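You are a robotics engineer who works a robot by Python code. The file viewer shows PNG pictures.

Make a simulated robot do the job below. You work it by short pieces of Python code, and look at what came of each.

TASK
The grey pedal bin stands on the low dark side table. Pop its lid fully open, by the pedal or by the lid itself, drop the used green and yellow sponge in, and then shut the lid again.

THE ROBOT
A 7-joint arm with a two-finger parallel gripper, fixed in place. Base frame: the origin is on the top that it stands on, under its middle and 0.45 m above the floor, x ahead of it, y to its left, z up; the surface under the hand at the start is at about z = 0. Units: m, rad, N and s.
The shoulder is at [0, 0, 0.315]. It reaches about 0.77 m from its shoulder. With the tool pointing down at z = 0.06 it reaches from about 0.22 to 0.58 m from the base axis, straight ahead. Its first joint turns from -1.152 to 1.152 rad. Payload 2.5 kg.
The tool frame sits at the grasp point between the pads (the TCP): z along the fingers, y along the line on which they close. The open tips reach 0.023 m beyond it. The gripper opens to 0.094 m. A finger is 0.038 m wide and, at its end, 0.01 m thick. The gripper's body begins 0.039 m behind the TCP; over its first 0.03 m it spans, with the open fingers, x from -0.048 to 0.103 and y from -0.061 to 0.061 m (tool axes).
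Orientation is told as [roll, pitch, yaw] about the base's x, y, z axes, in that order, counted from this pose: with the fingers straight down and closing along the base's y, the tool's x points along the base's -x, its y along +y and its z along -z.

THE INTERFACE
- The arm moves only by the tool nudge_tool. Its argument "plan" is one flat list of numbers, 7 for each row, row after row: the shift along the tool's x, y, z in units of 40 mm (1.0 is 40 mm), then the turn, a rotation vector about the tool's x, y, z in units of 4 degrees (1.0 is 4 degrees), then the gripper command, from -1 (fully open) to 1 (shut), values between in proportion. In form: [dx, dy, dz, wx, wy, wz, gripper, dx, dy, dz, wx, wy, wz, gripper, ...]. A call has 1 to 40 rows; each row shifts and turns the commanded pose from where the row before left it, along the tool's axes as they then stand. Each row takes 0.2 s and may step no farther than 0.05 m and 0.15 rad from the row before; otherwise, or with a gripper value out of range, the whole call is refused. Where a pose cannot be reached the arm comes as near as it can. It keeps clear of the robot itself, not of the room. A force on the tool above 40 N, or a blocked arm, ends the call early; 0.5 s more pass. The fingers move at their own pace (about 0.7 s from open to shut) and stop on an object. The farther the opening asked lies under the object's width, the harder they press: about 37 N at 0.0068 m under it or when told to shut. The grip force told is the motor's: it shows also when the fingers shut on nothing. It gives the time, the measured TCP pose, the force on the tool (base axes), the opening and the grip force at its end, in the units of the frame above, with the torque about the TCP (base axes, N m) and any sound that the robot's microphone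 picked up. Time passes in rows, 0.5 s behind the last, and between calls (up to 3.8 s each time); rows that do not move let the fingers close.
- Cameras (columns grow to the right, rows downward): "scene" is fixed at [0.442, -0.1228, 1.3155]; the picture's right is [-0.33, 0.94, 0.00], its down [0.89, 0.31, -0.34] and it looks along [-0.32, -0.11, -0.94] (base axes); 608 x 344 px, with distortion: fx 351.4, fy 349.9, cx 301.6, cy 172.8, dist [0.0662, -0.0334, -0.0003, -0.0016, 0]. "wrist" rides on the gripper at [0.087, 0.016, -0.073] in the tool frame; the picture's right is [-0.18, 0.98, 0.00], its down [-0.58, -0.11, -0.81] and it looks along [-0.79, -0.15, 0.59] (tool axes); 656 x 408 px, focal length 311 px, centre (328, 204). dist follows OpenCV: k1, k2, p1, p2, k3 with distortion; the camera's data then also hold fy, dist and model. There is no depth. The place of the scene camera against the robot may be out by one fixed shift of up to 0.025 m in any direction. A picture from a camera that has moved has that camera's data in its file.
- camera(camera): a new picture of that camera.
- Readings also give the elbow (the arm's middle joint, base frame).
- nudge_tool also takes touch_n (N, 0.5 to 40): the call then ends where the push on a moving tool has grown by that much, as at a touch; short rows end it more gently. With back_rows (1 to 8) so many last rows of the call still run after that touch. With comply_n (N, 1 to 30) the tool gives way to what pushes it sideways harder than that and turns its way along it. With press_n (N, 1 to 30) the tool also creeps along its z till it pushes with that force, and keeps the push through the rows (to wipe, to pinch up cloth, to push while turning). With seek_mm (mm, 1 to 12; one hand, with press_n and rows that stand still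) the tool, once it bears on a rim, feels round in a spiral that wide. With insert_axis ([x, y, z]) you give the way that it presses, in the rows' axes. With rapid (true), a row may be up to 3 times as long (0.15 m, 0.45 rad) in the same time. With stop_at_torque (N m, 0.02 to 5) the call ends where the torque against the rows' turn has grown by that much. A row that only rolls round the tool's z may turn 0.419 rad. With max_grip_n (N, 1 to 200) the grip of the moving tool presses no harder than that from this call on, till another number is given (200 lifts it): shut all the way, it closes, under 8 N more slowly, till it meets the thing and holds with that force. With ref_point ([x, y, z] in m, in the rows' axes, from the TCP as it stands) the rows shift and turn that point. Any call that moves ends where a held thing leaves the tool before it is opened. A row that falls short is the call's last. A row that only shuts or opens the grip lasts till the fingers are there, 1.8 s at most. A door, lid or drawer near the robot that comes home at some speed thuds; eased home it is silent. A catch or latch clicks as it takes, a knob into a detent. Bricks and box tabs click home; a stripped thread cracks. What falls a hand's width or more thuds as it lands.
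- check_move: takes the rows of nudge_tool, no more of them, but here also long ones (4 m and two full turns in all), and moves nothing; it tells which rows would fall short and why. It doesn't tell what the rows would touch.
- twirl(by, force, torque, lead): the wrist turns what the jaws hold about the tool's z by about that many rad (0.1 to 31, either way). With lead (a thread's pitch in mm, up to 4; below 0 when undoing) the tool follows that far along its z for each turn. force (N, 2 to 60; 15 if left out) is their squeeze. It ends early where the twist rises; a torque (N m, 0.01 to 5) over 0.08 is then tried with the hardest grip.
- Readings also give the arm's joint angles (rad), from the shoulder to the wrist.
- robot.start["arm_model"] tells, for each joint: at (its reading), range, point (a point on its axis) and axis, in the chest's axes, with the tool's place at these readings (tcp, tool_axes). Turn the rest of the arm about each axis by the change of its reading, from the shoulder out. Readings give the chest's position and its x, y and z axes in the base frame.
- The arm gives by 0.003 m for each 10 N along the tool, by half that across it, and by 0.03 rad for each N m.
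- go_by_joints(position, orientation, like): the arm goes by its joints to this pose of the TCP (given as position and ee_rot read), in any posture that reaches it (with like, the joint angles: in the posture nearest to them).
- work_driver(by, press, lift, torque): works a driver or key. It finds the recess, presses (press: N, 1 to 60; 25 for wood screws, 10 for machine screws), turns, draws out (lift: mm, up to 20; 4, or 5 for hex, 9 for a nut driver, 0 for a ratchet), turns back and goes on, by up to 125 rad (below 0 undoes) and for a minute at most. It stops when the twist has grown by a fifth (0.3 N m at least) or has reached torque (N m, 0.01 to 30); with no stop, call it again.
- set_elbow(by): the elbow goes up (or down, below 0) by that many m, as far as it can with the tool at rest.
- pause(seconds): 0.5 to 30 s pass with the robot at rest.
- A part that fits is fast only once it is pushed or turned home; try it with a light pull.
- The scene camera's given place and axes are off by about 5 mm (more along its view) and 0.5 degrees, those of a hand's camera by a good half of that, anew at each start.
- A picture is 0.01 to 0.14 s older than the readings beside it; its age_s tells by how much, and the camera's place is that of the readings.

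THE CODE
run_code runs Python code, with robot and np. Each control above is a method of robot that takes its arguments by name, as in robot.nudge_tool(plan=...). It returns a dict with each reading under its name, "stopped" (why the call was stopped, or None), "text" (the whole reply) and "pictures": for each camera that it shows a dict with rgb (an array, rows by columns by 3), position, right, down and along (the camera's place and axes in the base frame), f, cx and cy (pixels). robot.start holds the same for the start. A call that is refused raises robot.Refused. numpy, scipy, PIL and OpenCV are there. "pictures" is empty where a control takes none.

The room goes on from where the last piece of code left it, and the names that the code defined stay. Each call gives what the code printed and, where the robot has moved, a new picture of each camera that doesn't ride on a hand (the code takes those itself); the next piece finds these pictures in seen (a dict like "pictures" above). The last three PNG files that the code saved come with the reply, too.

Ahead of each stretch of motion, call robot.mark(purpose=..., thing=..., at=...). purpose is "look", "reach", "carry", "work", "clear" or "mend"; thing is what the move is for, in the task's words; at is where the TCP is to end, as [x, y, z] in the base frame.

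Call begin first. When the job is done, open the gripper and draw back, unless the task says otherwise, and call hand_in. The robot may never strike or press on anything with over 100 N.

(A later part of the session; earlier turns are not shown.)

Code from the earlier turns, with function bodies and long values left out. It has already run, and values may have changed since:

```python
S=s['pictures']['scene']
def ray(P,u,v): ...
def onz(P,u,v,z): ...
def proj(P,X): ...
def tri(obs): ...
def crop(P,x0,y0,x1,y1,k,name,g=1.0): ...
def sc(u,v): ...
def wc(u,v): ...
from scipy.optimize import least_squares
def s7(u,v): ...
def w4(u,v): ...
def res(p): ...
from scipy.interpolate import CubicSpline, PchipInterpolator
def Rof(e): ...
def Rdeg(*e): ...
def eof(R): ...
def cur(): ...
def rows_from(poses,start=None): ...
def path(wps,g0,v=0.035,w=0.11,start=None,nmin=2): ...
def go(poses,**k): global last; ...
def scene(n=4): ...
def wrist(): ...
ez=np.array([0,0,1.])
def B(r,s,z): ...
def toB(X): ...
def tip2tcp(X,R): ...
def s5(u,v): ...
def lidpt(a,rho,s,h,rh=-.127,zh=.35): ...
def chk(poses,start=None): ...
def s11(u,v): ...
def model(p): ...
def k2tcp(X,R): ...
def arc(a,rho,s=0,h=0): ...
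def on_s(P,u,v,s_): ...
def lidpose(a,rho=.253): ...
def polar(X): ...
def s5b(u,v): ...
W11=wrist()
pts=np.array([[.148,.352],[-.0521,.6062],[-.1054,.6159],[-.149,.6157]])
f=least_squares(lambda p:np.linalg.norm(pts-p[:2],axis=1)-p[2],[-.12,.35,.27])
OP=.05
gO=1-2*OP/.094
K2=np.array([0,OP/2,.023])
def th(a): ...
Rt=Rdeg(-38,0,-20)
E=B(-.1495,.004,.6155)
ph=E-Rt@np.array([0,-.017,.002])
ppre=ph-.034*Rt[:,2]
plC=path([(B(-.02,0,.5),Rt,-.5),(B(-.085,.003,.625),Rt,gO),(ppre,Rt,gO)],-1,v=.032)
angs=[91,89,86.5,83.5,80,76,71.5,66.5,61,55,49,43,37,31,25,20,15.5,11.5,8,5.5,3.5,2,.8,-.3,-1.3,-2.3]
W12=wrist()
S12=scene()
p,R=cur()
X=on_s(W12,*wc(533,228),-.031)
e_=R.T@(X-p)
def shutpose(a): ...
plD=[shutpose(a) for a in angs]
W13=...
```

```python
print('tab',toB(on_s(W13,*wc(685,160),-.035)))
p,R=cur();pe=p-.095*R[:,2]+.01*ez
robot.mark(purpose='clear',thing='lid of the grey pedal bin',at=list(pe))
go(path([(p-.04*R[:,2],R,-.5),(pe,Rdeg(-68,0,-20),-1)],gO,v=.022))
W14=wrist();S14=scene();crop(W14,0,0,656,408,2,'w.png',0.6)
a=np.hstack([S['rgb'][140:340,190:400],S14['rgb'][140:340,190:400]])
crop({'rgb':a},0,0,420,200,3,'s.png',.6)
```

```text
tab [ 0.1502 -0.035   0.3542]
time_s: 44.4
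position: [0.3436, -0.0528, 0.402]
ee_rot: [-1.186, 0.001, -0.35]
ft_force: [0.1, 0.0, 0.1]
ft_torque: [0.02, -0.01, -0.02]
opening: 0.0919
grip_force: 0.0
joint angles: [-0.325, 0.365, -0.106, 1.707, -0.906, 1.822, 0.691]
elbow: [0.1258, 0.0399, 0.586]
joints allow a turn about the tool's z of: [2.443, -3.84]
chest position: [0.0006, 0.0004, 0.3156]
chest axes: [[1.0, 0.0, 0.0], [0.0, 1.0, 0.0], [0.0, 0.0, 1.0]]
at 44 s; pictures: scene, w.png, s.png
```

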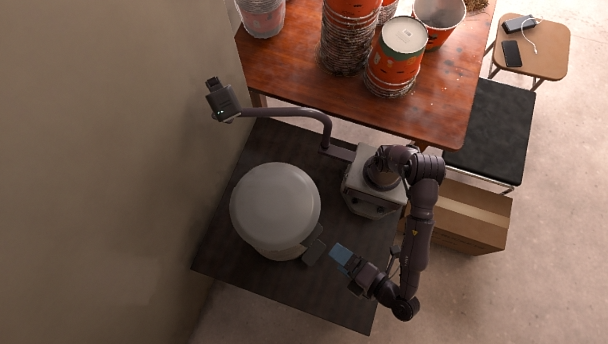

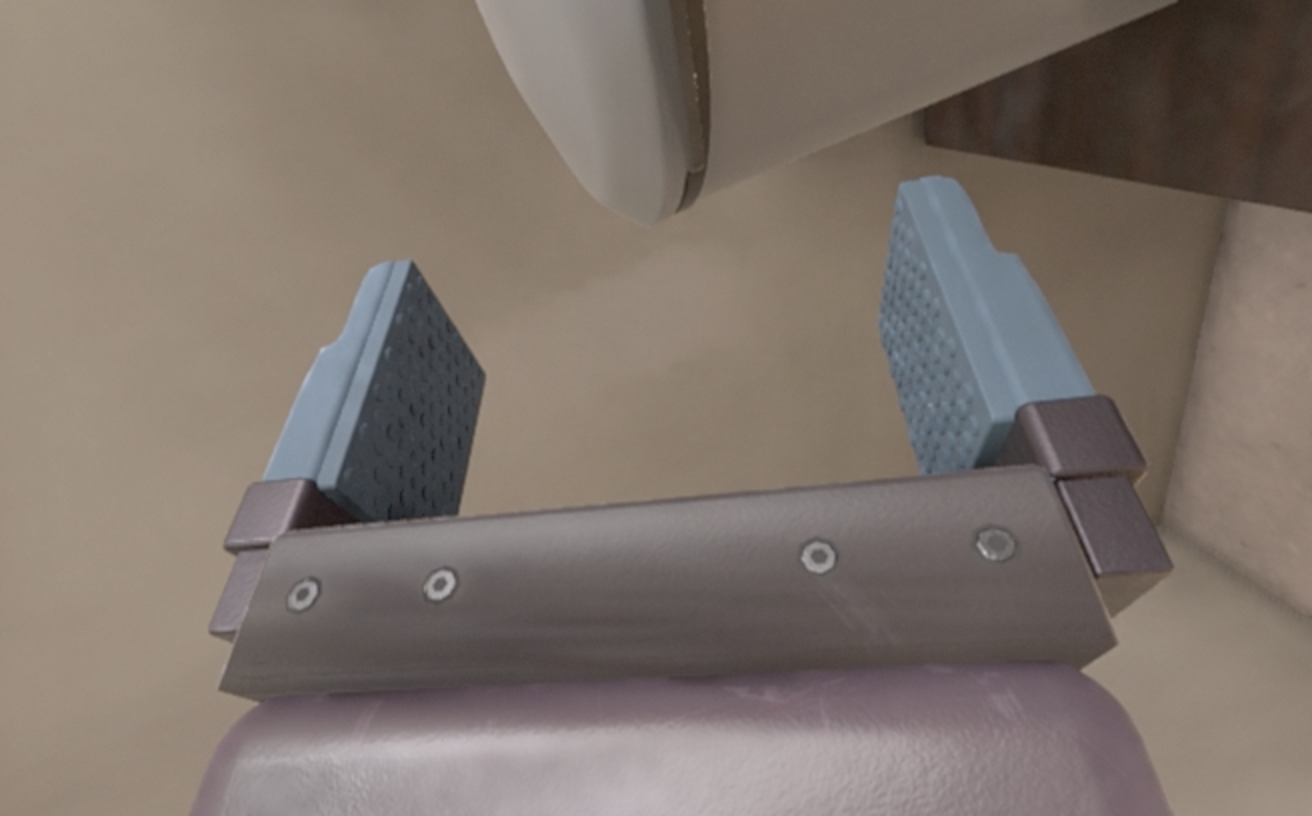

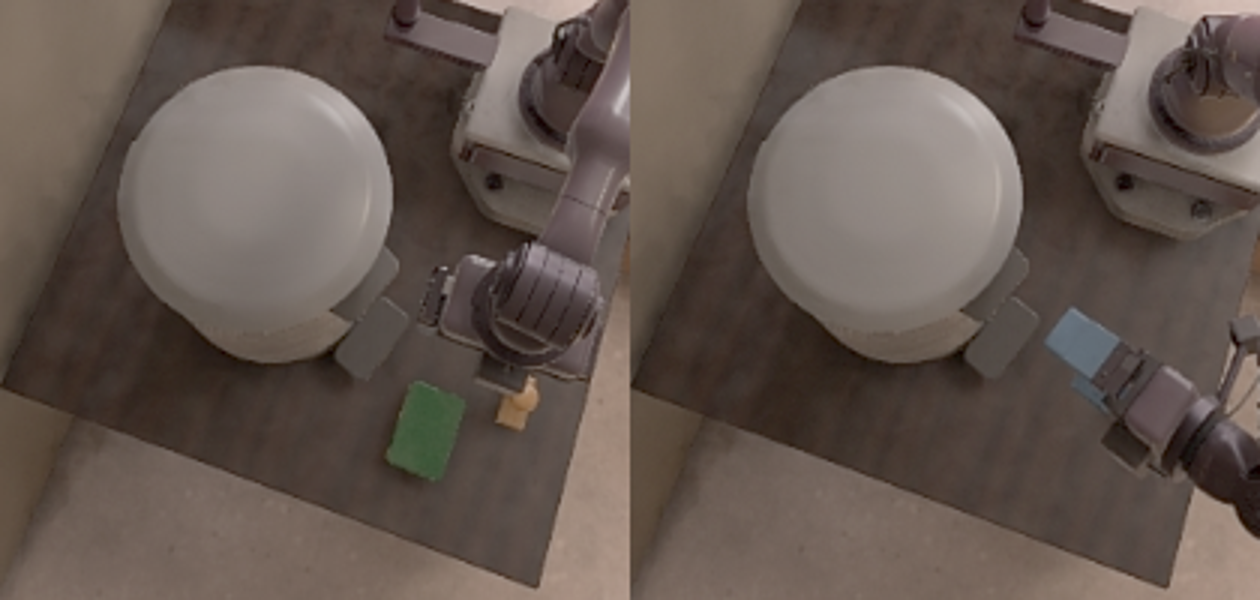

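Request:
hand_in()

```text
Handed in.
```

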